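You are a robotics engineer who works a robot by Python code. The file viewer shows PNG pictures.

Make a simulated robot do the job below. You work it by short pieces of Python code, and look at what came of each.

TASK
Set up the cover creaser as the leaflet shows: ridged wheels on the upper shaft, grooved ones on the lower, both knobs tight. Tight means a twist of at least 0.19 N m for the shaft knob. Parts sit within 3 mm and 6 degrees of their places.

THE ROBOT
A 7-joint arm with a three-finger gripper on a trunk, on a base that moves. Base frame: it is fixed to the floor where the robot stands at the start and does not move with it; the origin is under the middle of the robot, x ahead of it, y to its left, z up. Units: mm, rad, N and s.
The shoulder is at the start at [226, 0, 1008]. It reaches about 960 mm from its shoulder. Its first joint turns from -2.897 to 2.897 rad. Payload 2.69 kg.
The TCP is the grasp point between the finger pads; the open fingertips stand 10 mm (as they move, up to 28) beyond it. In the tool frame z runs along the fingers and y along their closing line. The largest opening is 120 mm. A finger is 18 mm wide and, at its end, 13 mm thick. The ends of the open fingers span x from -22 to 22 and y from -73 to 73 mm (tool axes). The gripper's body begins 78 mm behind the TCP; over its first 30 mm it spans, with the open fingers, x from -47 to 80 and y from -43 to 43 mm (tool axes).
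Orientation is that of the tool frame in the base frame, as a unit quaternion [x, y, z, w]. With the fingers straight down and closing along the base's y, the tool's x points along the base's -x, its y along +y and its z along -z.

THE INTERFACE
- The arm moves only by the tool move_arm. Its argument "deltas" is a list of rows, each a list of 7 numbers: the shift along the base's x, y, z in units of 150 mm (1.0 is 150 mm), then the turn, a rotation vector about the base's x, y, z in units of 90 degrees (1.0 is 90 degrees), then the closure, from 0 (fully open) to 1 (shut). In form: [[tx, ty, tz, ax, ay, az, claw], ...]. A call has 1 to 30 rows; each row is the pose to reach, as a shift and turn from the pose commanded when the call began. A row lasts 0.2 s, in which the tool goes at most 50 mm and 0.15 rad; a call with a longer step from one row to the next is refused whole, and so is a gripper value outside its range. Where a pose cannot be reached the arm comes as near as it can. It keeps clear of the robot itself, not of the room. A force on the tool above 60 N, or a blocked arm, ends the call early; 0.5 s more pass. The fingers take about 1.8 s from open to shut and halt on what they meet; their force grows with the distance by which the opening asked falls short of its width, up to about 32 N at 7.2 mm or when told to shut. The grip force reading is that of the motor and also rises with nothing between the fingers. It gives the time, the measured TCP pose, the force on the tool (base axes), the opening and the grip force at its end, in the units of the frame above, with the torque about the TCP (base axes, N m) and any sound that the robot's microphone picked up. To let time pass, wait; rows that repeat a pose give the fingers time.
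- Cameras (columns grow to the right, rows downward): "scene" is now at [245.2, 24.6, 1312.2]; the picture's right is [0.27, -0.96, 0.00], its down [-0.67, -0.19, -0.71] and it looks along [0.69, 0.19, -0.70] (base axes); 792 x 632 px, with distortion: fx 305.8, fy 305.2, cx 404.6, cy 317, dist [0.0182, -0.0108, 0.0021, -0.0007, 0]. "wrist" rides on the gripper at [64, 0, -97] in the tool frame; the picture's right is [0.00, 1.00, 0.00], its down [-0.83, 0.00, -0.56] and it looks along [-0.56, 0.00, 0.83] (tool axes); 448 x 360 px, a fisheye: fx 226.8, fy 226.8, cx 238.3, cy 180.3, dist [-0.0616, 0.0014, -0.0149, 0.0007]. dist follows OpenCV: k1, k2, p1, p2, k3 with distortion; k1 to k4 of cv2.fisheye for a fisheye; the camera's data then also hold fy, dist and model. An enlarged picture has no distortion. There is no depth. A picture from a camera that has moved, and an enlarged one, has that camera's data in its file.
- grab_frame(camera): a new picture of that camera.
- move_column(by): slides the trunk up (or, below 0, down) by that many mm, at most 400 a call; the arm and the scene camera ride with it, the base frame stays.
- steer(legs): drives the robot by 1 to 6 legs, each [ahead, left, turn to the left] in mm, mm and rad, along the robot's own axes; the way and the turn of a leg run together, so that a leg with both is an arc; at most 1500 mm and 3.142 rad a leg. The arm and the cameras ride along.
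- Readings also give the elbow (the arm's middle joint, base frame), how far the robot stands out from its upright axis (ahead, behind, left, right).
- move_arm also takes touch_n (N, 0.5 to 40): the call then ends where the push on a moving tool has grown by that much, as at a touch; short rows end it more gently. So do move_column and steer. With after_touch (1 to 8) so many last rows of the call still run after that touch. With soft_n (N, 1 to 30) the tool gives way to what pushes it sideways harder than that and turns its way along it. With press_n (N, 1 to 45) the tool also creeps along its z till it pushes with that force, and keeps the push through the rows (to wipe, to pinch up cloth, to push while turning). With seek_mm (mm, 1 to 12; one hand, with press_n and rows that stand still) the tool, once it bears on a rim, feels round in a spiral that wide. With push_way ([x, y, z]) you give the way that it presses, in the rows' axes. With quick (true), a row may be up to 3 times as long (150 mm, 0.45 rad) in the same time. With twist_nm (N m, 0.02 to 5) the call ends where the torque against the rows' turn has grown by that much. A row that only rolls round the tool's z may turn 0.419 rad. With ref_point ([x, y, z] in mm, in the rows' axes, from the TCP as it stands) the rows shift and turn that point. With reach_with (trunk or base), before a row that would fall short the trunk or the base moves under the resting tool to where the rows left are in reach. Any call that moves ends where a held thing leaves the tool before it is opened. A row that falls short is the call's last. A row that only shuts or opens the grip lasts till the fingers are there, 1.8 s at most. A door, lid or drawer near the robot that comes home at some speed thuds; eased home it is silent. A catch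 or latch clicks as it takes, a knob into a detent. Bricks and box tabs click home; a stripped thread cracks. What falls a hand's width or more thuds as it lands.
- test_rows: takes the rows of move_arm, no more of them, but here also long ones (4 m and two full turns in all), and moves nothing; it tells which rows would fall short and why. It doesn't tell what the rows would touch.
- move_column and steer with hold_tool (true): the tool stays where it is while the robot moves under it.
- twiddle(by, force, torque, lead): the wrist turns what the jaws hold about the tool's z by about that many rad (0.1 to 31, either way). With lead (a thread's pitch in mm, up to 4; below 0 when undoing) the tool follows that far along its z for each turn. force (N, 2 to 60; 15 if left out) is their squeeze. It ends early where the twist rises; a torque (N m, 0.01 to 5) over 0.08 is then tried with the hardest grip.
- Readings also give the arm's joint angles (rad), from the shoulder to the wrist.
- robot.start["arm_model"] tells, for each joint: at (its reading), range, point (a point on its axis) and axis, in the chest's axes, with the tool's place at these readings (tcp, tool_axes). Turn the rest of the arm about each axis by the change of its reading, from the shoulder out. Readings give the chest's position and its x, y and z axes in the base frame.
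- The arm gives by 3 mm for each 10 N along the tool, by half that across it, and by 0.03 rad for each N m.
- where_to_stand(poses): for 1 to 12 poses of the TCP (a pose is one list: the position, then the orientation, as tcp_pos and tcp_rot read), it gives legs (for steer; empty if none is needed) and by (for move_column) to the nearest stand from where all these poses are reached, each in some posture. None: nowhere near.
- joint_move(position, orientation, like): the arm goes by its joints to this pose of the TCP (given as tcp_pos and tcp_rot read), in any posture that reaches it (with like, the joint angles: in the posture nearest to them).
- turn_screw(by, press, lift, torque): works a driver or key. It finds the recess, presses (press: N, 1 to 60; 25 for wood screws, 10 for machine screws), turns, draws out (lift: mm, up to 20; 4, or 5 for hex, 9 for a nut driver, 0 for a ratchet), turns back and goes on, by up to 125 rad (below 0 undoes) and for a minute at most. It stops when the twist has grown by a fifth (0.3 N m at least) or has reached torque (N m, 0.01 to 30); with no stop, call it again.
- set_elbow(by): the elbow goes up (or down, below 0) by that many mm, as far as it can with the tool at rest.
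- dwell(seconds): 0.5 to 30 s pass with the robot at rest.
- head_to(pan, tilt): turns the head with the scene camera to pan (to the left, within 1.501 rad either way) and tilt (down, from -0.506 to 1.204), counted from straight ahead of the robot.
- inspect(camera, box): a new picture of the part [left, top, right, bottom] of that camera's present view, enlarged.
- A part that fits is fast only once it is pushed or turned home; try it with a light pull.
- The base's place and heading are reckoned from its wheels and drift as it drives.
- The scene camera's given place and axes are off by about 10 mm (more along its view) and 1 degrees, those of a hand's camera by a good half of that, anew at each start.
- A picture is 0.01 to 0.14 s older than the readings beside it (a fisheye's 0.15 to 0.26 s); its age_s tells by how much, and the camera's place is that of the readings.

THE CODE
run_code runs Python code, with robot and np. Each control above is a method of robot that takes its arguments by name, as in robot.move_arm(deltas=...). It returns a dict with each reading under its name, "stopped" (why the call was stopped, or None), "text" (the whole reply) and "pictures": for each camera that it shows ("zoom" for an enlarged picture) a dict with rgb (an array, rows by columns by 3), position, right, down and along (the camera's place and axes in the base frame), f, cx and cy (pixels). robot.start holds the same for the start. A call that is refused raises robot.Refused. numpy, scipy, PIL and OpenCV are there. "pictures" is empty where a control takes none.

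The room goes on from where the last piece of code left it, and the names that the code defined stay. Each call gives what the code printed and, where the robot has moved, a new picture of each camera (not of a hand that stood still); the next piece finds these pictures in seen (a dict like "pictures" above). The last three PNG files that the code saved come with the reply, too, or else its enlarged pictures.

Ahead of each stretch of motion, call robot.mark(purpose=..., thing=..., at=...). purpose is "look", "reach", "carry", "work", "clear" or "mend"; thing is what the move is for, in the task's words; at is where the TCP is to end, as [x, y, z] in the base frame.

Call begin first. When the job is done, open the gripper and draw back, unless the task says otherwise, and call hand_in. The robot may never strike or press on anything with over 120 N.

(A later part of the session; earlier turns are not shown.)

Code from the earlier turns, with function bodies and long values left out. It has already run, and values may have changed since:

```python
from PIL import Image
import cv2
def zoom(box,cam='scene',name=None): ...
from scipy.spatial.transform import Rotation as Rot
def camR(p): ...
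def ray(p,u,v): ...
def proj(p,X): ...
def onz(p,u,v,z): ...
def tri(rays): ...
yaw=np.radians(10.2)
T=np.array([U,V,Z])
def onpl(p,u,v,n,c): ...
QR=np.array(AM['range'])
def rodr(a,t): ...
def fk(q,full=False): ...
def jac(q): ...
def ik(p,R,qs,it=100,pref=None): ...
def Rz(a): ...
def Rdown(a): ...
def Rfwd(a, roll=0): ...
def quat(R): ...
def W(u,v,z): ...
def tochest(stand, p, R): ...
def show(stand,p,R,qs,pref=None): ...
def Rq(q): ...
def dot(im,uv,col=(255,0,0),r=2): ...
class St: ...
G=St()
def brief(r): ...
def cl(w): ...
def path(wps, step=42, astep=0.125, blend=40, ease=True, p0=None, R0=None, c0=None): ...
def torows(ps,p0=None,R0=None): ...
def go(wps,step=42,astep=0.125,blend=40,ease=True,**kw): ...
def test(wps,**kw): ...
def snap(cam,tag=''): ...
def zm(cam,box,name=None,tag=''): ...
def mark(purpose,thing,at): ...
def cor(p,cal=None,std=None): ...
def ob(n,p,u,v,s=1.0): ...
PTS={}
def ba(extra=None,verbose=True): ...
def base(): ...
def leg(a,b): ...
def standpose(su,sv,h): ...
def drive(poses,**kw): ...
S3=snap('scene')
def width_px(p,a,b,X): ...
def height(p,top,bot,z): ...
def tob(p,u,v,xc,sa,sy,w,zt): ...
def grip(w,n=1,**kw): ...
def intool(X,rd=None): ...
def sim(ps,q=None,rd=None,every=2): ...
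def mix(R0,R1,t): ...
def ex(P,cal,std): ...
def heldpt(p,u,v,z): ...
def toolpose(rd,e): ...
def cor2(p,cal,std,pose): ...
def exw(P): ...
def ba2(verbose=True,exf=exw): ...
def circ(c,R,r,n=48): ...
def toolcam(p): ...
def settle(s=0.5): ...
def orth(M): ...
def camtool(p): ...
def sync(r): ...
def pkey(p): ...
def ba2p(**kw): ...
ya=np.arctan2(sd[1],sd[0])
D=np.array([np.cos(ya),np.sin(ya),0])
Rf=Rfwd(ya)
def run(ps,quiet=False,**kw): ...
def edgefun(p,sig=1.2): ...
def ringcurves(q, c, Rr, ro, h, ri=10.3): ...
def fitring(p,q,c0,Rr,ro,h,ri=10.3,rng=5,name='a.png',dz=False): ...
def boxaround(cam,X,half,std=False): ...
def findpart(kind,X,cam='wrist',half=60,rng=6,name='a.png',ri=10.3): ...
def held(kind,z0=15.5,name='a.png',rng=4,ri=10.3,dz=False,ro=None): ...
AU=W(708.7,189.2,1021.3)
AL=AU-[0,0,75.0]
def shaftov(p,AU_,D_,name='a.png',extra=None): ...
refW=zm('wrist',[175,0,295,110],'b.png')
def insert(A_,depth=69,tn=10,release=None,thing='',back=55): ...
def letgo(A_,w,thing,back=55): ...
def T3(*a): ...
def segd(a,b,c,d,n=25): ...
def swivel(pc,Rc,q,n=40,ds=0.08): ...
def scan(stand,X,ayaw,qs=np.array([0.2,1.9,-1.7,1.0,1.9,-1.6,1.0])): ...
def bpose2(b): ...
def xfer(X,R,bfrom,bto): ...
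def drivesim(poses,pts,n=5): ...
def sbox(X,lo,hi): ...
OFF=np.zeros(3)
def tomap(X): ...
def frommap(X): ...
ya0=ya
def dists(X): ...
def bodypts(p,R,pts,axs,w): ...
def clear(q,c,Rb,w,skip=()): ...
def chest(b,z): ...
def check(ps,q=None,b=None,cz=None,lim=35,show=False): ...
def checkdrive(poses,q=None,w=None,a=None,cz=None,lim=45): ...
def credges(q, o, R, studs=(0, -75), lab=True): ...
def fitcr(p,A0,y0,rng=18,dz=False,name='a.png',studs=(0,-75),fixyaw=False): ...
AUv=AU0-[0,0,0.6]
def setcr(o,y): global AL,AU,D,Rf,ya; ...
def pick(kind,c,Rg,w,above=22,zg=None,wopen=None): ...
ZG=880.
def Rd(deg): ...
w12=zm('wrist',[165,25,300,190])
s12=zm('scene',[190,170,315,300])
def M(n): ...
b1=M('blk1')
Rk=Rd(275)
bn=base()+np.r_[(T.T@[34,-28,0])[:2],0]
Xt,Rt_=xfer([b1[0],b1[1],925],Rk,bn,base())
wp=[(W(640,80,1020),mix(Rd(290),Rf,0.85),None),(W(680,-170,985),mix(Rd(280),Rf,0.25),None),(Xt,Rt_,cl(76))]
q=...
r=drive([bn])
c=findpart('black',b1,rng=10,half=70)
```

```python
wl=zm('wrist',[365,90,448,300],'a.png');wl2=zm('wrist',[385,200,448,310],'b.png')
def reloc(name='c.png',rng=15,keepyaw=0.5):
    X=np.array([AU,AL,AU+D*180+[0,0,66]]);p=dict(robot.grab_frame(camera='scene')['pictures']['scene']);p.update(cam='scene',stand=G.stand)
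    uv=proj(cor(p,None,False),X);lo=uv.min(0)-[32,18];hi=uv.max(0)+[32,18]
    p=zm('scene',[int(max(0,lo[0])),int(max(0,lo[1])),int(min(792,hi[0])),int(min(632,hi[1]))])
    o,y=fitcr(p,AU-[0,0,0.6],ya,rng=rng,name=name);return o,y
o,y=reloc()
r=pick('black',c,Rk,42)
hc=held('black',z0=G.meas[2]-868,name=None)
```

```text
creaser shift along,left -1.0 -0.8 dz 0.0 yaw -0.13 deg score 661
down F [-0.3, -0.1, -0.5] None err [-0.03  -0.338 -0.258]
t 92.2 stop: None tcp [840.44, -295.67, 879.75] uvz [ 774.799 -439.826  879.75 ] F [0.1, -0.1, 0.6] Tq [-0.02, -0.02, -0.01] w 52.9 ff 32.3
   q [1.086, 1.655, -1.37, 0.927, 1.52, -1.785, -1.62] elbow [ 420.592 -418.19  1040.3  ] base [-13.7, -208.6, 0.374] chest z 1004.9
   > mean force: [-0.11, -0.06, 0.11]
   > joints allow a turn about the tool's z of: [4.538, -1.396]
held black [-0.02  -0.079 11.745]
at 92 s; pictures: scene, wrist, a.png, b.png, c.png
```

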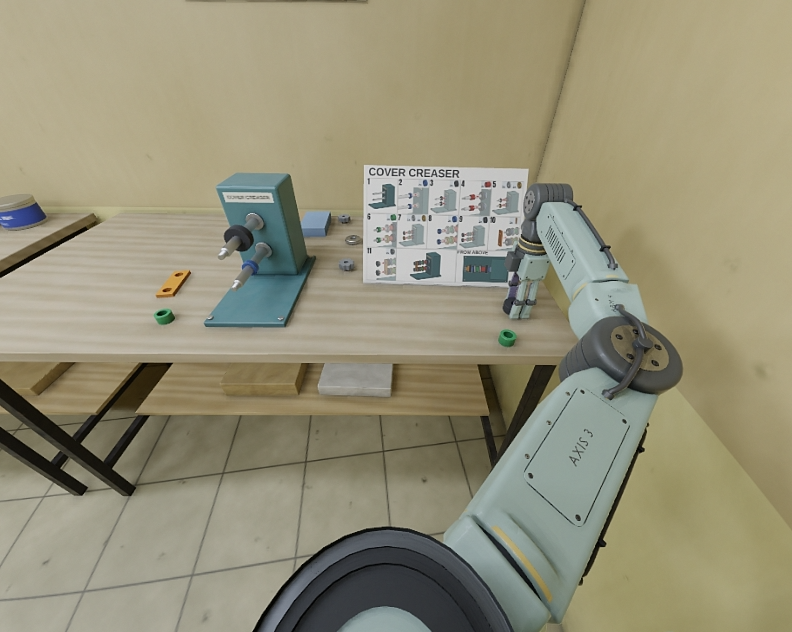

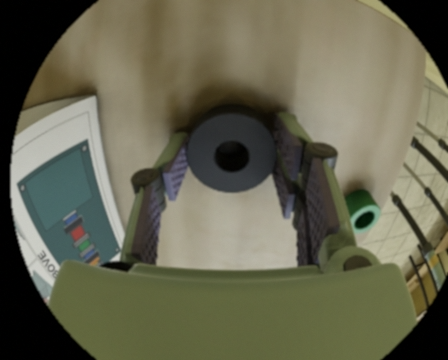

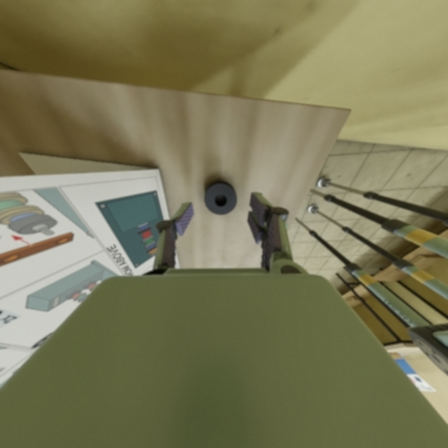

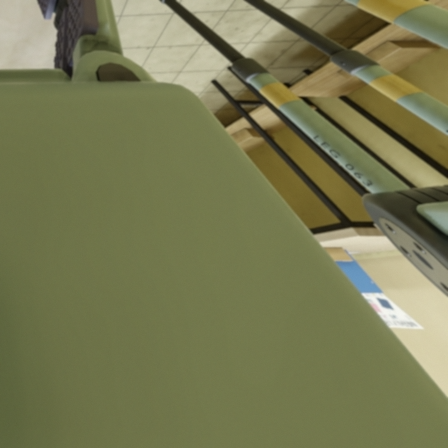

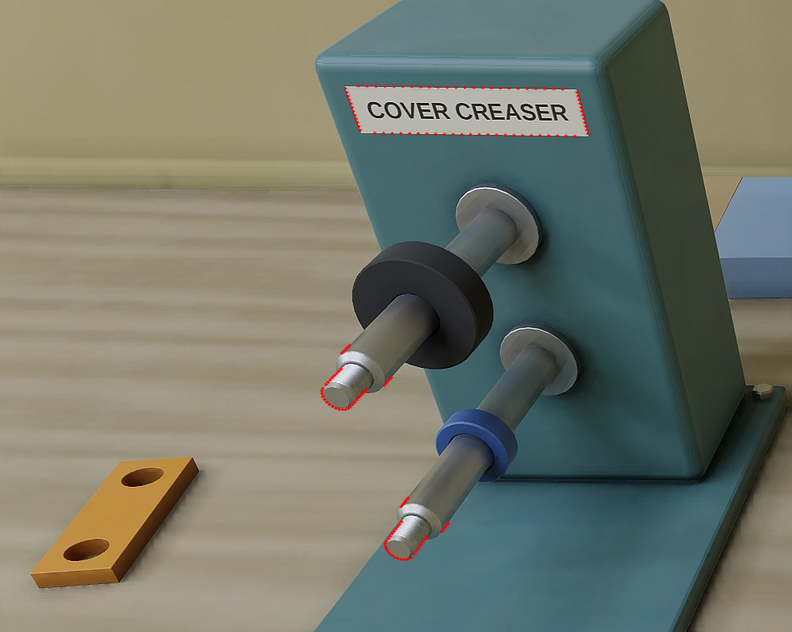

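```python
b_=base();Rb=Rz(b_[2]);ob_=np.array([b_[0],b_[1],0])
oo,dd=ray(cor(wl2,None,False),365,200);oo=Rb.T@(oo-ob_);dd=Rb.T@dd
for x in (150,180,210,240): print('body corner',oo+dd*(x-oo[0])/dd[0])
oo,dd=ray(cor(wl2,None,False),375,185);oo=Rb.T@(oo-ob_);dd=Rb.T@dd;print('leg top',oo+dd*(130-oo[0])/dd[0])
setcr(AU+Rz(ya)@[-0.5,-0.6,0],ya)
wp=[(G.p+[0,0,55],Rk,None),(W(690,-170,975),mix(Rd(280),Rf,0.25),None),(W(640,80,955),mix(Rd(290),Rf,0.85),None),(AL-D*55,Rf,None)]
q=check(path(wp,blend=70));test(wp+[(AL+D*69,Rf,None)],blend=70)
mark('carry','black roller',AL+D*69)
r=go(wp,blend=70);settle();print('off',Rf.T@(G.p-AL))
def wcheck(lower,name='a.png',rng=4):
    if lower: p=zm('wrist',[175,0,295,110]);st_=(0,)
    else: p=zm('wrist',[150,35,320,215]);st_=(-75,)
    return fitcr(p,AU-[0,0,0.6],ya,rng=rng,studs=st_,dz=lower,name=name)
o,y=wcheck(True)
```

```text
body corner [150.    141.274 930.638]
body corner [180.    111.513 935.581]
body corner [210.     81.753 940.524]
body corner [240.     51.993 945.466]
leg top [130.    122.697 916.188]
AU [ 706.697  189.476 1021.3  ] yaw 10.644440122393513 OFF [1.963 0.487 0.004]
rows 22 err 0.0 limit room [1.67 0.09 0.5  0.27 1.31 0.13 1.37] end q [ 0.1   2.04 -2.07  2.07  0.47 -1.87 -0.9 ] elbow [ 496.  -99. 1152.]
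  near: {('fingers', 'table'): (23, 0), ('fingers', 'shaftL'): (28, 20)}
every row is in reach
t 97.1 stop: None tcp [607.27, 300.9, 947.09] uvz [650.957 188.606 947.09 ] F [0.1, 0.0, -0.8] Tq [0.0, 0.0, -0.04] w 52.9 ff 32.0
   q [0.127, 2.0, -2.028, 2.07, 0.435, -1.894, -0.944] elbow [ 503.858 -107.322 1140.8  ] base [-13.7, -208.6, 0.374] chest z 1003.4
   > joints allow a turn about the tool's z of: [5.411, -2.094]
off [  0.925   0.727 -55.709]
creaser shift along,left 2.8 2.3 dz -1.1 yaw -0.55 deg score 397
at 98 s; pictures: scene, wrist, a.png
```

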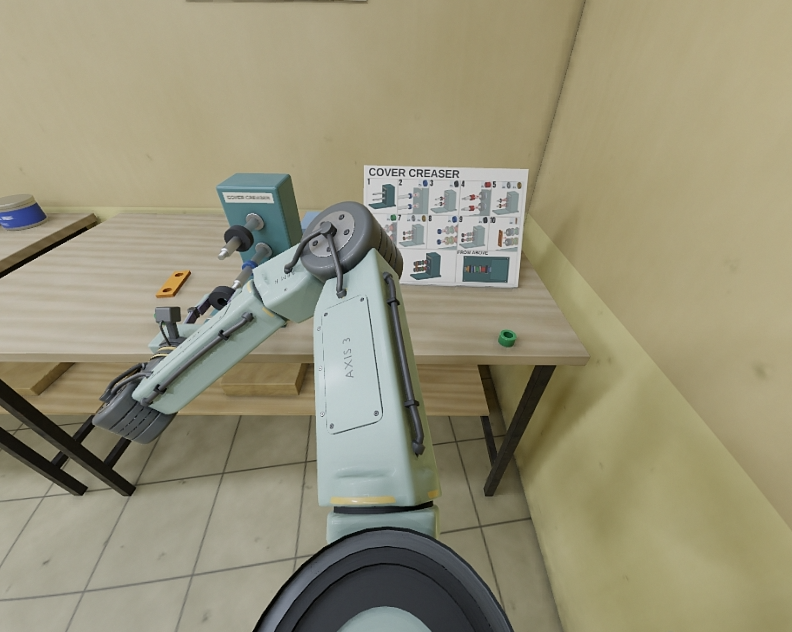

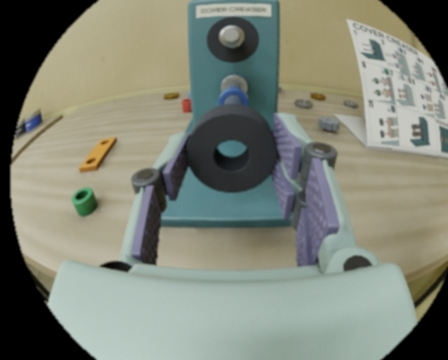

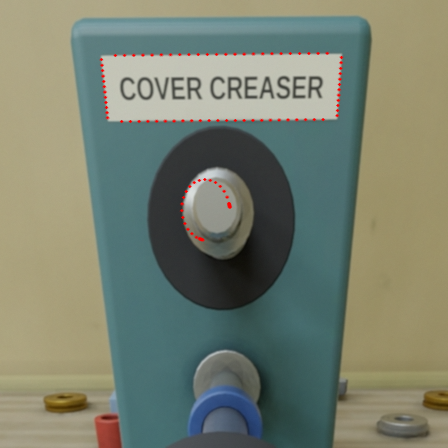

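```python
credges0=credges
def credges(q,o,R,studs=(0,-75),lab=True):
    out=credges0(q,o,R,studs,lab);cl_=R.T@(q['position']-o)
    for dz in studs:
        v=cl_-[0,0,dz]
        if np.hypot(v[1],v[2])<19.4:
            Rr=np.array([R[:,1],R[:,2],R[:,0]]).T;X=circ(o+R@[22.5,0,dz],Rr,9.7,48)
            uv=proj(q,X);t=np.roll(uv,-1,0)-np.roll(uv,1,0);nr=np.stack([t[:,1],-t[:,0]],1);nr/=np.linalg.norm(nr,axis=1)[:,None];out.append((uv,nr,1.3))
    return out
fitcr(refW,AUv,ya0,rng=0,studs=(0,),dz=True,name='b.png')
o,y=wcheck(True)
```

```text
creaser shift along,left -1.2 0.1 dz 0.1 yaw 0.22 deg score 637
creaser shift along,left 2.7 -0.4 dz -0.9 yaw 0.26 deg score 639
at 98 s; pictures: b.png, a.png
```

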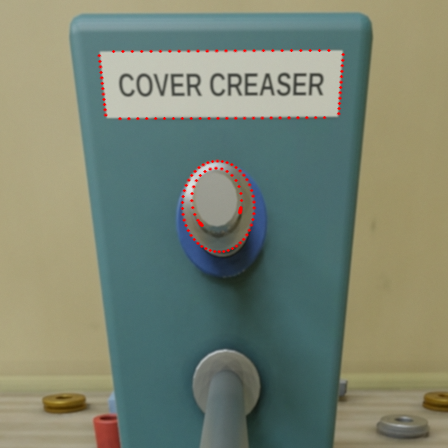

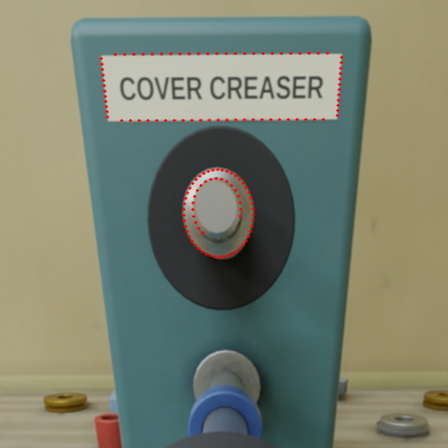

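```python
At=AL+Rz(ya)@[0.5,-0.5,-1.0]
r=insert(At,tn=12)
if not r['stopped']: letgo(At,74,'black roller')
```

```text
t 103.0 stop: None tcp [730.91, 323.51, 945.17] uvz [776.647 188.964 945.17 ] F [-2.4, 3.2, -0.9] Tq [0.01, -0.01, 0.02] w 52.9 ff 32.0
   q [0.222, 1.887, -2.012, 1.772, 0.262, -1.595, -1.087] elbow [ 519.964 -139.787 1102.5  ] base [-13.7, -208.6, 0.374] chest z 1003.2
   > joints allow a turn about the tool's z of: [5.411, -2.094]
off [-0.126  0.553 69.449]
t 105.1 stop: None tcp [612.54, 299.99, 945.78] uvz [655.983 186.777 945.78 ] F [0.8, -1.3, -0.4] Tq [-0.02, -0.02, 0.04] w 74.1 ff 0.1
   q [0.175, 1.897, -1.953, 2.063, 0.325, -1.932, -1.049] elbow [ 516.201 -121.735 1109.5  ] base [-13.7, -208.6, 0.374] chest z 1003.6
   > joints allow a turn about the tool's z of: [5.411, -2.094]
at 105 s; pictures: scene, wrist
```

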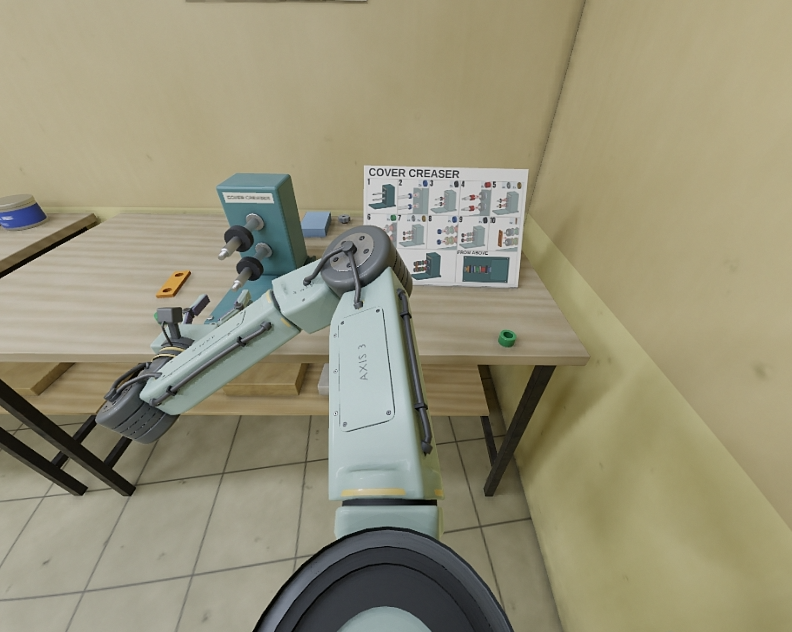

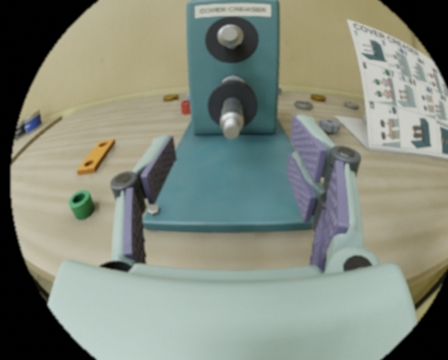

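```python
def scan2(stand,X,deg,qs=np.array([0.2,2.0,-2.1,1.0,2.2,-1.4,-1.6]),w=60,verbose=True):
    pc,Rc,c,Rb=tochest(stand,X,Rd(deg));best=None
    for q in swivel(pc,Rc,qs):
        cl_=clear(q,c,Rb,w);m={k:v for k,v in cl_.items() if k[1]!='table' and k[0] in ('forearm','elbow','upper')};k=min(m,key=m.get)
        if T@(c+Rb@fk(q,True)[2][3])@[0,0,1]>1080 and (best is None or m[k]>best[0]): best=(m[k],k,q,T@(c+Rb@fk(q,True)[2][3]),{a:round(b) for a,b in cl_.items() if b<25 and a[1]!='table'})
    if verbose: print('  ',stand,None if best is None else (round(best[0]),best[1],np.round(best[2],2),np.round(best[3]),best[4]))
    return best
OFFs=OFF.copy();OFF[:]=0
for n,(u,v) in dict(blk4=(1178,-335),blk3=(1260,-357),blue4=(1320,-450),silver2=(1201,-178),red2=(1130,-460)).items():
    print(n)
    for su,sv in ((600,-300),(660,-300),(660,-200)):
        scan2((su,sv,0,1036),W(u,v,880),280)
OFF[:]=OFFs
print(robot.where_to_stand(poses=[list(W(1320,-450,880))+quat(Rd(280))])['text'],base())
```

```text
blk4
   (600, -300, 0, 1036) (13, ('forearm', 'leaflet'), array([ 0.68,  2.16, -2.11,  1.46,  2.27, -1.21, -1.27]), array([ 860., -469., 1222.]), {('forearm', 'leaflet'): 13})
   (660, -300, 0, 1036) (18, ('forearm', 'leaflet'), array([ 0.87,  2.16, -1.92,  1.71,  2.15, -1.2 , -1.12]), array([ 883., -511., 1227.]), {('forearm', 'leaflet'): 18})
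   (660, -200, 0, 1036) (12, ('forearm', 'leaflet'), array([ 1.01,  2.16, -1.96,  1.65,  2.18, -1.2 , -1.35]), array([ 851., -442., 1226.]), {('forearm', 'leaflet'): 12})
blk3
   (600, -300, 0, 1036) (24, ('forearm', 'leaflet'), array([ 0.36,  2.11, -2.53,  0.99,  2.6 , -1.26, -1.58]), array([ 910., -396., 1196.]), {('forearm', 'leaflet'): 24})
   (660, -300, 0, 1036) (38, ('forearm', 'leaflet'), array([ 0.64,  2.15, -2.18,  1.34,  2.32, -1.22, -1.36]), array([ 929., -462., 1216.]), {})
   (660, -200, 0, 1036) (34, ('forearm', 'leaflet'), array([ 0.72,  2.16, -2.29,  1.25,  2.41, -1.22, -1.6 ]), array([ 914., -385., 1216.]), {})
blue4
   (600, -300, 0, 1036) None
   (660, -300, 0, 1036) (17, ('elbow', 'leaflet'), array([ 0.47,  2.06, -2.55,  0.88,  2.6 , -1.31, -1.75]), array([ 965., -431., 1180.]), {('fingers', 'wall'): 9, ('knuckles', 'wall'): 2, ('body', 'wall'): 2, ('camera', 'wall'): 14, ('wrist', 'wall'): 10, ('elbow', 'leaflet'): 17})
   (660, -200, 0, 1036) (-10, ('elbow', 'leaflet'), array([ 0.53,  1.92, -2.52,  0.58,  2.56, -1.44, -1.95]), array([ 971., -358., 1133.]), {('fingers', 'wall'): 9, ('knuckles', 'wall'): 2, ('body', 'wall'): 2, ('camera', 'wall'): 14, ('wrist', 'wall'): 5, ('forearm', 'leaflet'): -9, ('elbow', 'leaflet'): -10})
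silver2
   (600, -300, 0, 1036) (24, ('forearm', 'leaflet'), array([ 0.3 ,  2.15, -2.24,  1.29,  2.37, -1.22, -1.11]), array([ 908., -365., 1215.]), {('forearm', 'leaflet'): 24})
   (660, -300, 0, 1036) (38, ('forearm', 'leaflet'), array([ 0.47,  2.16, -2.02,  1.57,  2.22, -1.2 , -0.92]), array([ 948., -412., 1225.]), {})
   (660, -200, 0, 1036) (29, ('forearm', 'leaflet'), array([ 0.7 ,  2.16, -1.98,  1.62,  2.19, -1.2 , -1.07]), array([ 916., -371., 1226.]), {})
red2
   (600, -300, 0, 1036) (-7, ('forearm', 'leaflet'), array([ 0.99,  2.16, -2.02,  1.57,  2.21, -1.2 , -1.43]), array([ 794., -540., 1225.]), {('fingers', 'leaflet'): 19, ('forearm', 'leaflet'): -7})
   (660, -300, 0, 1036) (-3, ('forearm', 'leaflet'), array([ 1.19,  2.16, -1.87,  1.8 ,  2.12, -1.2 , -1.33]), array([ 804., -570., 1229.]), {('fingers', 'leaflet'): 19, ('forearm', 'wall'): 18, ('forearm', 'leaflet'): -3, ('elbow', 'wall'): 3})
   (660, -200, 0, 1036) (-9, ('forearm', 'leaflet'), array([ 1.25,  2.16, -1.97,  1.64,  2.18, -1.2 , -1.6 ]), array([ 786., -481., 1226.]), {('fingers', 'leaflet'): 19, ('forearm', 'leaflet'): -9})
legs: [[525.0, -75.0, 0.0], [0.0, 0.0, -0.262]]
by: 0.0 [ -13.7   -208.6      0.374]
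at 105 s; pictures: scene, wrist
```

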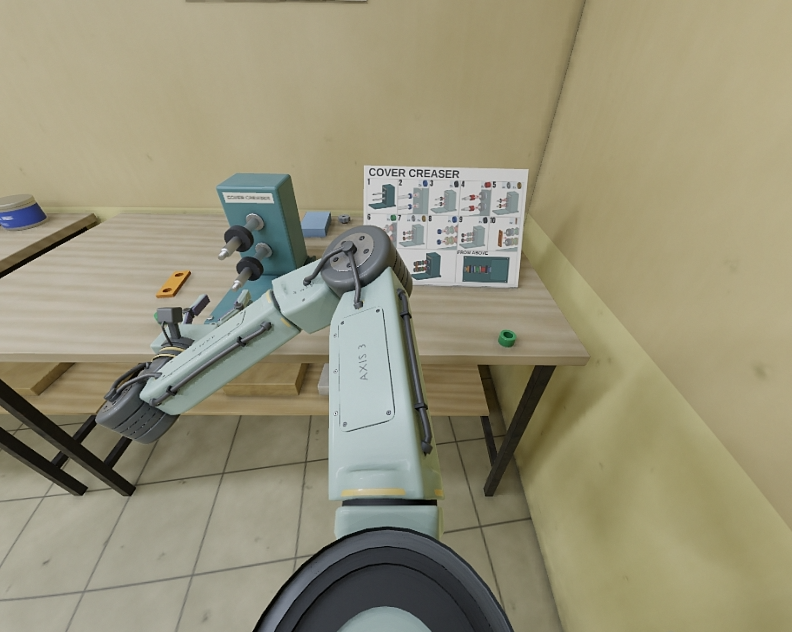

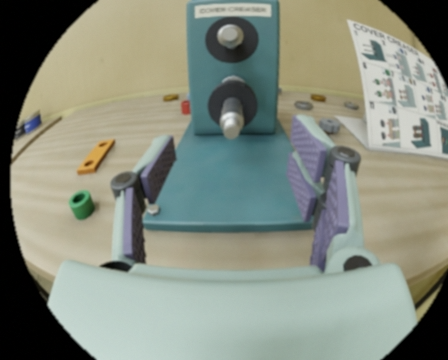

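```python
def armov(p,rd,name):
    q=cor(p,None,False);c=np.array(rd['chest position']);Rb=np.array(rd['chest axes']).T;_,R,pts,axs=fk(np.array(rd['joint angles']),True);pts=pts@Rb.T+c;axs=axs@Rb.T
    im=p['rgb'].copy();a=axs[4];e=axs[5];n=np.cross(a,e)
    for s in np.arange(0,361,40):
        cc=pts[5]-a*s;ee=e if s<245 else axs[3];nn=np.cross(a,ee)
        dot(im,proj(q,cc),(0,0,255),2)
        dot(im,proj(q,circ(cc,np.array([ee,nn,a]).T,40,40)),(255,0,0),0.8)
    Image.fromarray(im).save(name)
pa=zm('scene',[70,200,430,470]);armov(pa,G.r,'a.png')
def up(p,box,k=3):
    q=dict(p);x0,y0,x1,y1=box;q['rgb']=cv2.resize(p['rgb'][y0:y1,x0:x1],None,fx=k,fy=k,interpolation=cv2.INTER_CUBIC);q['f']=p['f']*k;q['fy']=p['fy']*k;q['cx']=(p['cx']-x0+.5)*k-.5;q['cy']=(p['cy']-y0+.5)*k-.5;return q
armov(up(S3,(200,20,700,320),2),S3['rd'],'b.png')
OFFs=OFF.copy();OFF[:]=0
for n,(u,v) in dict(blk4=(1178,-335),blk3=(1260,-357),blue4=(1320,-450),silver2=(1201,-178),red2=(1130,-460)).items():
    print(n)
    for su,sv in ((660,-330),(660,-200),(660,-100)):
        scan2((su,sv,0,1036),W(u,v,880),90,qs=np.array([-0.2,2.0,2.1,1.0,-2.2,-1.4,-1.6]))
OFF[:]=OFFs
```

```text
blk4
   (660, -330, 0, 1036) (19, ('forearm', 'leaflet'), array([-0.8 ,  2.16,  1.91,  1.72, -2.14, -1.21,  0.86]), array([ 898., -134., 1225.]), {('forearm', 'leaflet'): 19})
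   (660, -200, 0, 1036) (29, ('forearm', 'leaflet'), array([-0.51,  2.15,  1.94,  1.65, -2.16, -1.22,  0.65]), array([ 946.,  -78., 1221.]), {})
   (660, -100, 0, 1036) (34, ('forearm', 'leaflet'), array([-0.24,  2.14,  2.03,  1.5 , -2.21, -1.23,  0.56]), array([ 970.,  -57., 1217.]), {})
blk3
   (660, -330, 0, 1036) (42, ('forearm', 'leaflet'), array([-0.51,  2.14,  2.16,  1.35, -2.31, -1.23,  1.04]), array([ 948., -203., 1215.]), {})
   (660, -200, 0, 1036) (36, ('elbow', 'leaflet'), array([-0.2 ,  2.16,  2.29,  1.25, -2.41, -1.22,  0.91]), array([ 972., -163., 1216.]), {})
   (660, -100, 0, 1036) (31, ('elbow', 'leaflet'), array([ 0.12,  2.15,  2.56,  1.06, -2.63, -1.23,  0.91]), array([ 973., -158., 1208.]), {})
blue4
   (660, -330, 0, 1036) (4, ('elbow', 'leaflet'), array([-0.08,  2.08,  2.54,  0.93, -2.6 , -1.29,  1.16]), array([ 989., -324., 1187.]), {('fingers', 'wall'): 11, ('knuckles', 'wall'): 4, ('body', 'wall'): 9, ('wrist', 'wall'): 0, ('elbow', 'leaflet'): 4})
   (660, -200, 0, 1036) (-42, ('elbow', 'leaflet'), array([ 0.2 ,  1.93,  2.56,  0.58, -2.6 , -1.43,  1.06]), array([ 996., -289., 1134.]), {('fingers', 'wall'): 11, ('knuckles', 'wall'): 4, ('body', 'wall'): 9, ('wrist', 'wall'): -2, ('forearm', 'leaflet'): -3, ('elbow', 'leaflet'): -42, ('upper', 'leaflet'): 14})
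   (660, -100, 0, 1036) None
silver2
   (660, -330, 0, 1036) (15, ('forearm', 'leaflet'), array([-0.95,  2.16,  2.04,  1.53, -2.23, -1.21,  1.26]), array([ 865.,  -98., 1223.]), {('forearm', 'leaflet'): 15})
   (660, -200, 0, 1036) (19, ('forearm', 'leaflet'), array([-0.79,  2.13,  1.94,  1.62, -2.15, -1.23,  0.95]), array([ 902.,   -1., 1216.]), {('forearm', 'leaflet'): 19})
   (660, -100, 0, 1036) (29, ('forearm', 'leaflet'), array([-0.59,  2.13,  1.95,  1.6 , -2.16, -1.23,  0.78]), array([ 937.,   48., 1216.]), {})
red2
   (660, -330, 0, 1036) (14, ('forearm', 'leaflet'), array([-0.62,  2.16,  1.84,  1.83, -2.11, -1.2 ,  0.54]), array([ 928., -182., 1228.]), {('fingers', 'leaflet'): 20, ('forearm', 'leaflet'): 14})
   (660, -200, 0, 1036) (22, ('forearm', 'leaflet'), array([-0.25,  2.15,  1.95,  1.64, -2.16, -1.22,  0.41]), array([ 967., -155., 1222.]), {('fingers', 'leaflet'): 20, ('forearm', 'leaflet'): 22})
   (660, -100, 0, 1036) (22, ('forearm', 'leaflet'), array([ 0.08,  2.16,  2.16,  1.39, -2.31, -1.21,  0.42]), array([ 966., -155., 1221.]), {('fingers', 'leaflet'): 20, ('forearm', 'leaflet'): 22})
at 105 s; pictures: a.png, b.png
```

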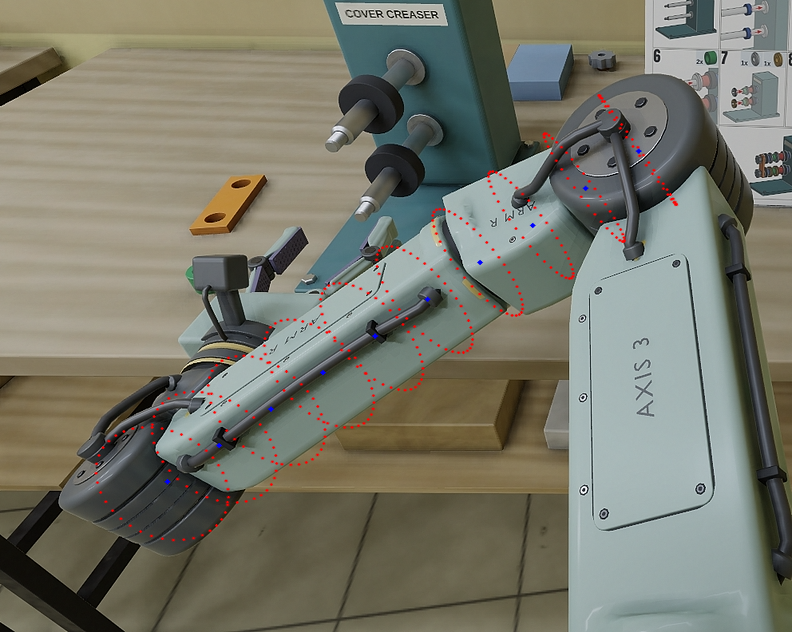

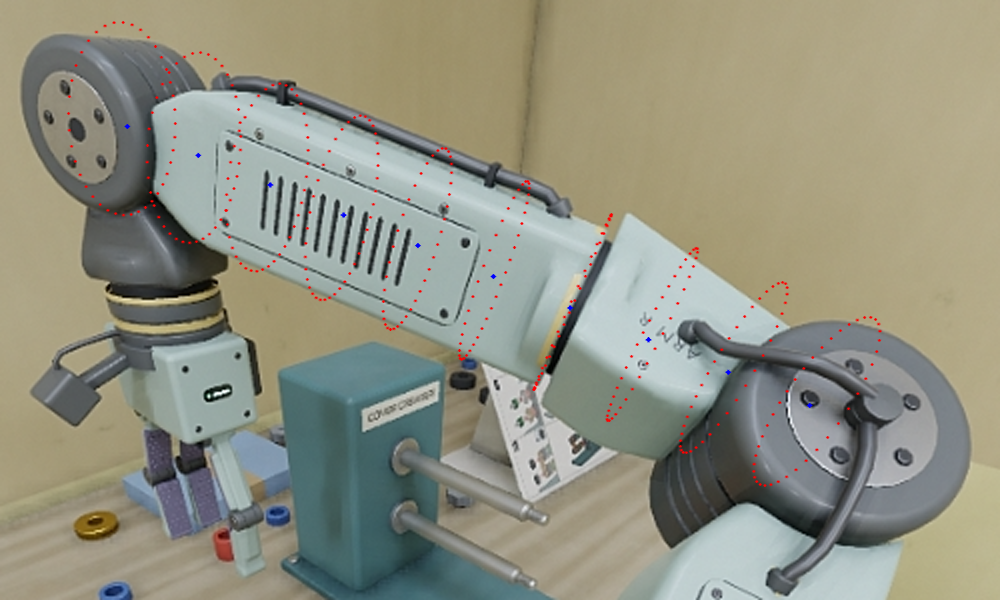

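```python
def bodypts(p,R,pts,axs,w):
    S={}
    f=[[x,s*(w/2+7),z] for x in (-15,0,15) for s in (-1,1) for z in (21,8,-5)];S['fingers']=(p+np.array(f)@R.T,7)
    f=[[x,s*y,z] for x in (-13,13) for s in (-1,1) for y,z in ((w/2+10,-18),(w/4+20,-45),(32,-68))];S['knuckles']=(p+np.array(f)@R.T,11)
    f=[[x,y,z] for x in (-42,0,42) for y in (-40,0,40) for z in (-83,-110,-135)];S['body']=(p+np.array(f)@R.T,6)
    f=[[x,y,z] for x,z in ((66,-100),(85,-115),(70,-125)) for y in (-10,10)];S['camera']=(p+np.array(f)@R.T,16)
    S['wrist']=(np.array([p+R@[0,0,z] for z in (-160,-190)]+[pts[5]+axs[5]*s for s in (-15,0,15)]),43)
    S['forearm']=(np.array([pts[5]+(pts[4]-pts[5])*t for t in np.linspace(0.1,1.35,18)]),43)
    S['elbow']=(np.array([pts[3]+axs[3]*s for s in (-20,20)]),53)
    S['upper']=(np.array([pts[1]+(pts[2]-pts[1])*t for t in np.linspace(0,3,12)]),55)
    return S
def Rlean(deg,lean,toward=0): # tool x heading deg; fingers lean toward the table heading 'toward'
    ax=Rz(yaw+np.radians(toward))@np.array([0,-1.,0]);return rodr(ax,np.radians(lean))@Rd(deg)
def standm(su,sv,h):
    c=frommap(W(su-226*np.cos(h),sv-226*np.sin(h),0));return np.array([c[0],c[1],yaw+h-OFF[2]])
bB=standm(650,-300,0)
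Xh=frommap(W(1230,-380,1175));Rh=Rlean(295,25)
Xt,Rt_=xfer(Xh,Rh,bB,base());print(T@Xt)
up_=np.array([0,0,31.])
wp=[(W(645,80,1030),mix(Rf,Rt_,0.25),None),(Xt,Rt_,cl(54))]
q=check(path(wp,blend=70,p0=G.p+up_),b=base(),cz=1035,show=True);checkdrive([bB],q,54,cz=1035)
```

```text
[ 755.726 -124.398 1175.   ]
0 [651. 172. 985.] elbow [ 516. -140. 1144.] [ 0.23  1.91 -1.89  2.11  0.38 -1.93 -1.04]
3 [ 652.   77. 1034.] elbow [ 500. -254. 1157.] [ 0.57  1.91 -1.52  2.26  0.69 -1.87 -1.05]
6 [ 683.   10. 1079.] elbow [ 478. -323. 1143.] [ 0.78  1.84 -1.21  2.13  0.99 -1.8  -1.17]
9 [ 717.  -53. 1125.] elbow [ 466. -348. 1135.] [ 0.85  1.8  -1.01  1.85  1.25 -1.81 -1.3 ]
12 [ 752. -117. 1170.] elbow [ 464. -342. 1149.] [ 0.83  1.83 -0.91  1.44  1.45 -1.9  -1.43]
rows 14 err 0.0 limit room [2.01 0.24 0.67 0.31 1.4  0.07 1.56] end q [ 0.82  1.84 -0.9   1.38  1.46 -1.91 -1.44] elbow [ 465. -339. 1153.]
  near: {('fingers', 'shaftU'): (26, 1)}
  drive near: {('fingers', 'leaflet'): (17, np.float64(0.6))} base u max 424 v min -300
at 105 s; pictures: none, as the robot has not moved
```

```python
Xh=frommap(W(1230,-380,1190));Rh=Rlean(295,30)
Xt,Rt_=xfer(Xh,Rh,bB,base())
mark('look','red spacer behind the leaflet',Xh)
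r=robot.move_column(by=31);sync(r);brief(r);print(r['trunk travel left (down, up)'])
wp=[(W(643,80,1030),mix(Rf,Rt_,0.25),None),(Xt,Rt_,cl(54))]
q=check(path(wp,blend=70));checkdrive([bB],q,54);test(wp,blend=70)
r=go(wp,blend=70)
t0=r['time'];r=drive([standm(520,-290,0)]);print('took',r['time']-t0)
```

```text
t 106.2 stop: None tcp [611.02, 302.3, 976.29] uvz [654.896 189.32  976.29 ] F [-0.2, 0.2, 0.2] Tq [0.0, 0.02, 0.0] w 74.1 ff 0.0
   q [0.169, 1.911, -1.96, 2.063, 0.34, -1.929, -1.038] elbow [ 516.358 -119.731 1141.1  ] base [-13.6, -208.6, 0.374] chest z 1034.0
[-612.0, 1.0]
rows 13 err 0.0 limit room [1.98 0.22 0.66 0.29 1.4  0.08 1.57] end q [ 0.86  1.86 -0.89  1.43  1.46 -1.85 -1.43] elbow [ 456. -349. 1157.]
  near: {('fingers', 'shaftU'): (26, 1), ('fingers', 'shaftL'): (35, 0)}
  drive near: {('fingers', 'leaflet'): (30, np.float64(0.6))} base u max 424 v min -300
every row is in reach
t 109.2 stop: None tcp [766.44, 9.85, 1191.72] uvz [ 756.071 -126.031 1191.72 ] F [-0.3, 0.5, 0.4] Tq [0.01, 0.02, 0.01] w 54.4 ff 0.1
   q [0.869, 1.866, -0.895, 1.421, 1.477, -1.833, -1.435] elbow [ 451.749 -351.757 1159.9  ] base [-13.7, -208.6, 0.374] chest z 1034.4
   > joints allow a turn about the tool's z of: [4.363, -1.571]
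legs [[ 331.191 -117.396   -0.2  ]]
t 111.8 stop: None tcp [1144.9, -171.74, 1192.36] uvz [1096.393 -371.77  1192.36 ] F [-0.1, -0.8, -0.1] Tq [-0.01, 0.01, -0.04] w 54.4 ff 0.0
   q [0.871, 1.866, -0.897, 1.426, 1.475, -1.833, -1.433] elbow [ 752.069 -531.48  1159.3  ] base [337.9, -233.3, 0.17] chest z 1034.2
took 2.5999999999999943
at 112 s; pictures: scene, wrist
```

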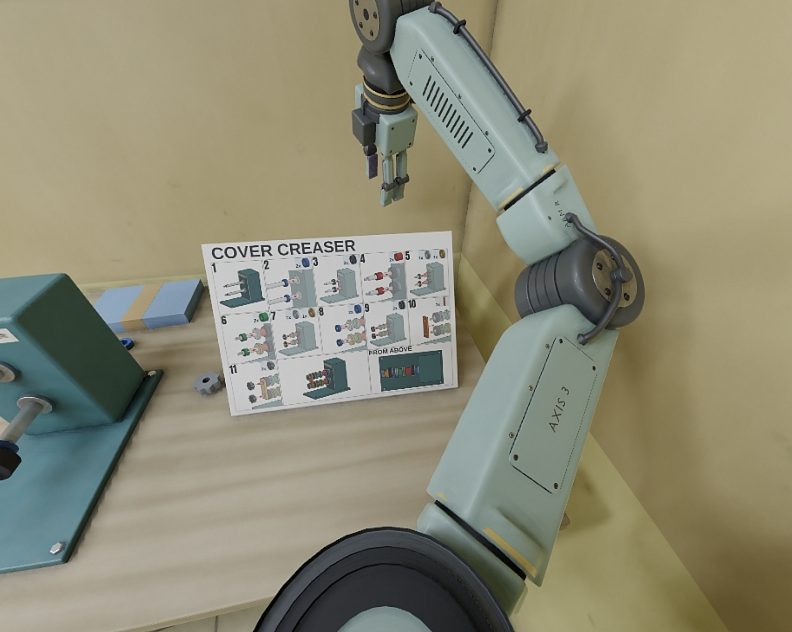

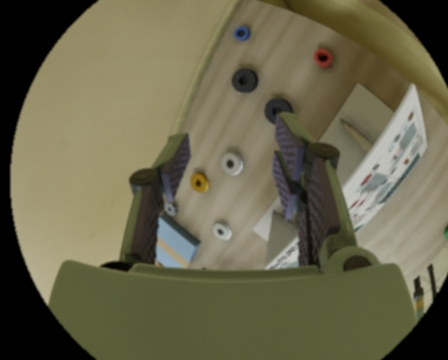

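```python
settle()
w13=zm('wrist',[215,5,375,145],'a.png');w13b=zm('wrist',[165,135,285,255],'b.png');w13c=zm('wrist',[300,70,440,250],'c.png')
Wf=snap('wrist');q=cor(Wf,None,False)
for n,u,v,h in (('red2',324,58,30),('blue4',242,33,14),('blk3',245,81,18),('blk4',278,111,18),('silver2',232,163,14),('brass1',200,182,14),('silver',222,231,14)):
    print(n,T@tomap(onz(q,u,v,850+h))[0])
```

```text
red2 [1146.285 -488.274  880.   ]
blue4 [1327.937 -462.5    864.   ]
blk3 [1265.599 -367.202  868.   ]
blk4 [1173.756 -348.12   868.   ]
silver2 [1206.8  -191.33  864.  ]
brass1 [1258.743  -91.813  864.   ]
silver [1143.233   -8.023  864.   ]
at 112 s; pictures: scene, wrist, a.png, b.png, c.png
```

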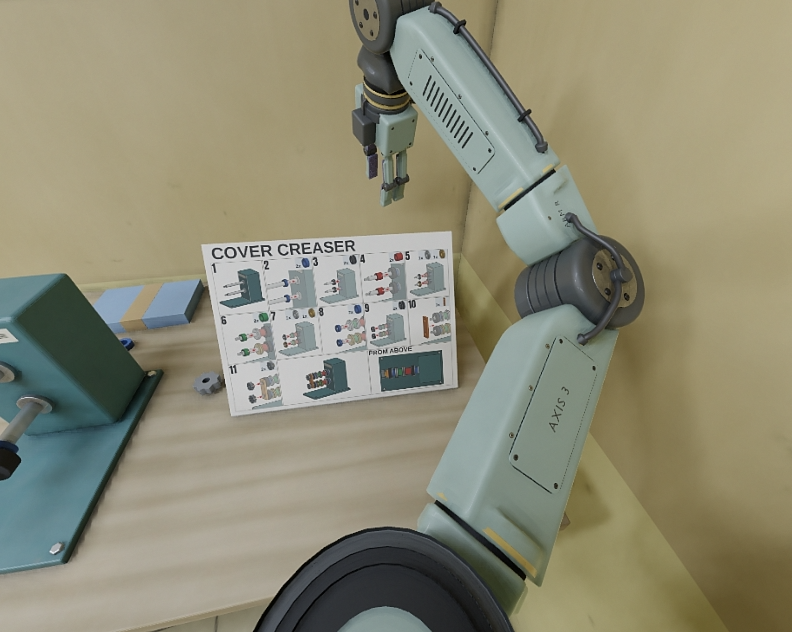

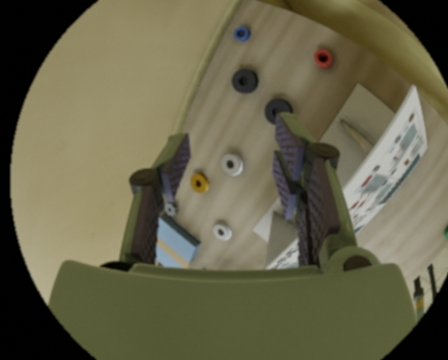

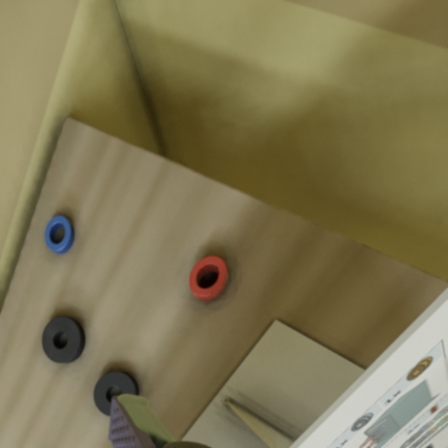

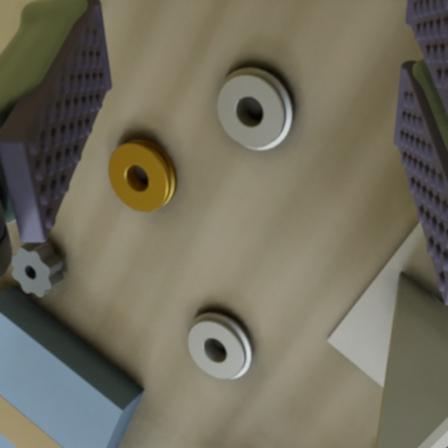

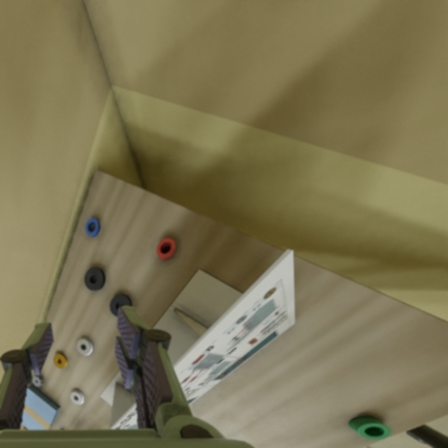

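```python
sl_=zm('scene',[185,220,470,430],'a.png');q=cor(sl_,None,False)
Sf=snap('scene');qs_=cor(Sf,None,False)
for n,u,v,z in (('knob1',207,381,873),('boltFR',57,547,867),('TL',201,244,1114),('TR',451,232,1114),('BL',232,416,855),('BR',457,387,855)): print(n,T@tomap(onz(qs_,u,v,z))[0])
for n,p,u,v,z in (('red2',w13,208.5,277,880),('blue4',w13,57,233,864),('blk3',w13,61,340,868),('corner',w13,68,117,850),('edgeR',w13,440,281,850),('back',w13,2,310,850),('footR',w13,277,321,855),('supR',w13,225,399,856),('silver2',w13b,249,111.5,864),('brass1',w13b,137.5,178,864),('silver',w13b,215.5,350,864),('knob2',w13b,30,273,873),('footL',w13b,328,340,855),('supL',w13b,401,272,856),('TR',w13c,292,249,1114),('BR',w13c,295,322,855),('green2',w13c,374,430,872)):
    print(n,T@tomap(onz(cor(p,None,False),u,v,z))[0])
print('TR tri',T@tomap(tri([ray(qs_,451,232),ray(cor(w13c,None,False),292,249)])[0])[0])
X,e=tri([ray(qs_,465,250),ray(cor(w13c,None,False),112,86)]);print('wall corner at dado',T@tomap(X)[0],e)
print('floor corner',T@tomap(onz(cor(w13,None,False),165,158,0))[0])
```

```text
knob1 [961.468  -5.547 873.   ]
boltFR [717.587 107.042 867.   ]
TL [1040.545  -62.093 1114.   ]
TR [1023.649 -481.823 1114.   ]
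BL [886.532 -61.033 855.   ]
BR [ 876.197 -478.123  855.   ]
red2 [1146.984 -487.84   880.   ]
blue4 [1329.922 -461.401  864.   ]
blk3 [1267.912 -365.901  868.   ]
corner [1376.303 -557.537  850.   ]
edgeR [ 982.305 -560.954  850.   ]
back [1375.886 -355.41   850.   ]
footR [1069.441 -485.68   855.   ]
supR [1063.322 -402.997  856.   ]
silver2 [1208.485 -185.298  864.   ]
brass1 [1260.546  -83.935  864.   ]
silver [1143.3     -1.141  864.   ]
knob2 [1308.585   58.321  873.   ]
footL [1080.316  -69.779  855.   ]
supL [1068.509 -152.645  856.   ]
TR [1028.651 -485.809 1114.   ]
BR [ 880.188 -483.405  855.   ]
green2 [ 673.895 -401.395  872.   ]
TR tri [1028.57  -485.    1112.039]
wall corner at dado [1383.617 -662.112  878.151] [7.2036251189551885, 7.2036251189551574]
floor corner [1607.716 -808.998    0.   ]
at 112 s; pictures: a.png
```

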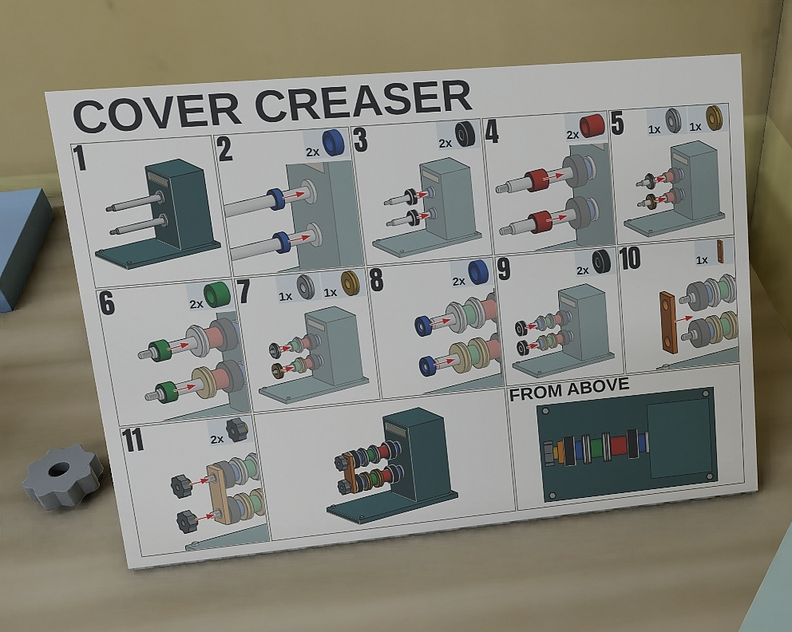

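```python
OFF[:2]+=(T.T@[-7,6.5,0])[:2]
for n,(u,v,z) in dict(red2=(1139.5,-480.5,880),blue4=(1322,-454,864),blk3=(1260.5,-358.5,868),blk4=(1167,-340.5,868)).items(): PTS[n]=W(u,v,z)
OFFs=OFF.copy();OFF[:]=0
for su in (480,520,580,650):
    for sv,h in ((-300,0),(-360,-0.1),(-420,-0.3)):
        scan2((su,sv,h,1035),W(1139.5,-480.5,880),300,w=54)
OFF[:]=OFFs
```

```text
(480, -300, 0, 1035) (-16, ('forearm', 'leaflet'), array([ 0.49,  2.04, -2.56,  0.82,  2.61, -1.33, -2.16]), array([ 784., -440., 1171.]), {('forearm', 'leaflet'): -16})
   (480, -360, -0.1, 1035) (-10, ('forearm', 'leaflet'), array([ 0.34,  2.09, -2.53,  0.93,  2.6 , -1.29, -2.04]), array([ 785., -482., 1187.]), {('forearm', 'leaflet'): -10})
   (480, -420, -0.3, 1035) (-1, ('forearm', 'leaflet'), array([ 0.28,  1.79, -1.73,  0.99,  1.84, -1.56, -1.71]), array([ 793., -585., 1108.]), {('forearm', 'wall'): 1, ('forearm', 'leaflet'): -1, ('elbow', 'wall'): 7, ('upper', 'wall'): 1})
   (520, -300, 0, 1035) (-4, ('forearm', 'leaflet'), array([ 0.62,  2.15, -2.47,  1.1 ,  2.55, -1.23, -2.08]), array([ 790., -466., 1209.]), {('forearm', 'leaflet'): -4})
   (520, -360, -0.1, 1035) (0, ('forearm', 'leaflet'), array([ 0.51,  2.15, -2.34,  1.19,  2.45, -1.23, -1.92]), array([ 793., -520., 1211.]), {('forearm', 'leaflet'): 0})
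   (520, -420, -0.3, 1035) (8, ('forearm', 'leaflet'), array([ 0.24,  2.16, -2.31,  1.24,  2.43, -1.22, -1.8 ]), array([ 801., -559., 1216.]), {('forearm', 'leaflet'): 8, ('elbow', 'wall'): 22})
   (580, -300, 0, 1035) (3, ('forearm', 'leaflet'), array([ 0.91,  2.15, -2.12,  1.41,  2.28, -1.22, -1.89]), array([ 795., -526., 1218.]), {('forearm', 'leaflet'): 3})
   (580, -360, -0.1, 1035) (8, ('elbow', 'wall'), array([ 0.76,  2.15, -2.05,  1.49,  2.23, -1.22, -1.73]), array([ 806., -576., 1217.]), {('forearm', 'wall'): 17, ('forearm', 'leaflet'): 11, ('elbow', 'wall'): 8})
   (580, -420, -0.3, 1035) (-34, ('elbow', 'wall'), array([ 0.49,  2.15, -2.02,  1.53,  2.21, -1.22, -1.61]), array([ 821., -617., 1219.]), {('forearm', 'wall'): -19, ('forearm', 'leaflet'): 20, ('elbow', 'wall'): -34, ('upper', 'wall'): -17})
   (650, -300, 0, 1035) (11, ('forearm', 'leaflet'), array([ 1.15,  2.16, -1.93,  1.7 ,  2.16, -1.2 , -1.76]), array([ 806., -565., 1226.]), {('forearm', 'leaflet'): 11, ('elbow', 'wall'): 20})
   (650, -360, -0.1, 1035) (-29, ('elbow', 'wall'), array([ 0.98,  2.16, -1.88,  1.77,  2.13, -1.2 , -1.61]), array([ 822., -613., 1227.]), {('forearm', 'wall'): -17, ('forearm', 'leaflet'): 21, ('elbow', 'wall'): -29, ('upper', 'wall'): -2})
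   (650, -420, -0.3, 1035) (-71, ('elbow', 'wall'), array([ 0.69,  2.16, -1.86,  1.81,  2.12, -1.2 , -1.47]), array([ 844., -656., 1228.]), {('forearm', 'wall'): -54, ('elbow', 'wall'): -71, ('upper', 'wall'): -50})
at 112 s; pictures: none, as the robot has not moved
```

```python
def ikq2(pc,Rc,q,q2):
    # solution with joint 2 at q2 (or as near as can be)
    q=np.array(q,float);pref=q.copy()
    for k in range(150):
        p,R,J,_=jac(q);e=np.r_[pc-p,200*Rot.from_matrix(Rc@R.T).as_rotvec()];Ji=J.T@np.linalg.inv(J@J.T+9*np.eye(6));nv=np.linalg.svd(J)[2][-1]
        dq=Ji@e
        if k<120:
            t=np.clip(nv[1]*(q2-q[1])/(nv[1]**2+0.01),-0.1,0.1)
            if q[2]+t*nv[2]<-2.5 and t*nv[2]<0: t=0
            dq=dq+t*nv
        m=np.abs(dq).max()
        if m>0.3:dq*=0.3/m
        q=np.clip(q+dq,QR[:,0],QR[:,1])
    return q,np.linalg.norm(e)
def rep(q,c,Rb,w,lim=45): return {k:round(v) for k,v in clear(q,c,Rb,w).items() if v<lim and k[1]!='table'}
qn=np.array(G.r['joint angles'])
for su,sv,h in ((660,-280,0),(660,-240,0),(660,-200,0)):
    c,Rb=chest(standm(su,sv,h),1034);print(su,sv);q=qn
    for z,lean in ((1190,30),(1100,15),(1020,0),(960,0),(896,0)):
        X=frommap(W(1139.5,-480.5,z));q,e=ikq2(Rb.T@(X-c),Rb.T@Rlean(290,lean),q,2.15)
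        print('  ',z,np.round(q,2),'e%.1f'%e,np.round(T@tomap(c+Rb@fk(q,True)[2][3])[0]),rep(q,c,Rb,54))
```

```text
660 -280
   1190 [ 1.52  2.15 -1.09  1.62  2.04 -1.45 -1.58] e0.0 [ 705. -574. 1245.] {('forearm', 'wall'): 15, ('elbow', 'wall'): 14, ('upper', 'wall'): 41}
   1100 [ 1.42  2.15 -1.31  1.62  2.09 -1.52 -1.59] e0.0 [ 739. -571. 1239.] {('forearm', 'wall'): 18, ('elbow', 'wall'): 17, ('upper', 'wall'): 44}
   1020 [ 1.26  2.15 -1.57  1.55  2.15 -1.58 -1.62] e0.0 [ 787. -559. 1231.] {('forearm', 'wall'): 29, ('elbow', 'wall'): 28}
   960 [ 1.25  2.15 -1.7   1.64  2.15 -1.43 -1.62] e0.0 [ 788. -561. 1227.] {('forearm', 'wall'): 28, ('elbow', 'wall'): 25}
   896 [ 1.22  2.15 -1.85  1.7   2.14 -1.26 -1.61] e0.0 [ 798. -559. 1223.] {('fingers', 'leaflet'): 34, ('forearm', 'wall'): 30, ('forearm', 'leaflet'): 17, ('elbow', 'wall'): 26}
660 -240
   1190 [ 1.55  2.15 -1.13  1.55  2.07 -1.43 -1.69] e0.0 [ 697. -536. 1244.] {}
   1100 [ 1.44  2.15 -1.35  1.55  2.1  -1.51 -1.69] e0.0 [ 732. -533. 1238.] {}
   1020 [ 1.28  2.15 -1.61  1.48  2.15 -1.59 -1.73] e0.0 [ 781. -522. 1230.] {}
   960 [ 1.28  2.15 -1.74  1.57  2.16 -1.43 -1.72] e0.0 [ 782. -524. 1226.] {}
   896 [ 1.24  2.15 -1.9   1.64  2.16 -1.26 -1.72] e0.0 [ 792. -523. 1222.] {('fingers', 'leaflet'): 34, ('forearm', 'leaflet'): 12}
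660 -200
   1190 [ 1.57  2.15 -1.18  1.47  2.09 -1.43 -1.79] e0.0 [ 694. -497. 1242.] {}
   1100 [ 1.46  2.15 -1.39  1.47  2.11 -1.51 -1.8 ] e0.0 [ 729. -495. 1236.] {}
   1020 [ 1.29  2.15 -1.66  1.4   2.16 -1.59 -1.83] e0.0 [ 779. -484. 1228.] {}
   960 [ 1.29  2.15 -1.79  1.49  2.17 -1.43 -1.83] e0.0 [ 779. -487. 1225.] {}
   896 [ 1.25  2.15 -1.95  1.56  2.19 -1.27 -1.83] e0.0 [ 789. -485. 1220.] {('fingers', 'leaflet'): 34, ('forearm', 'leaflet'): 8}
at 112 s; pictures: none, as the robot has not moved
```

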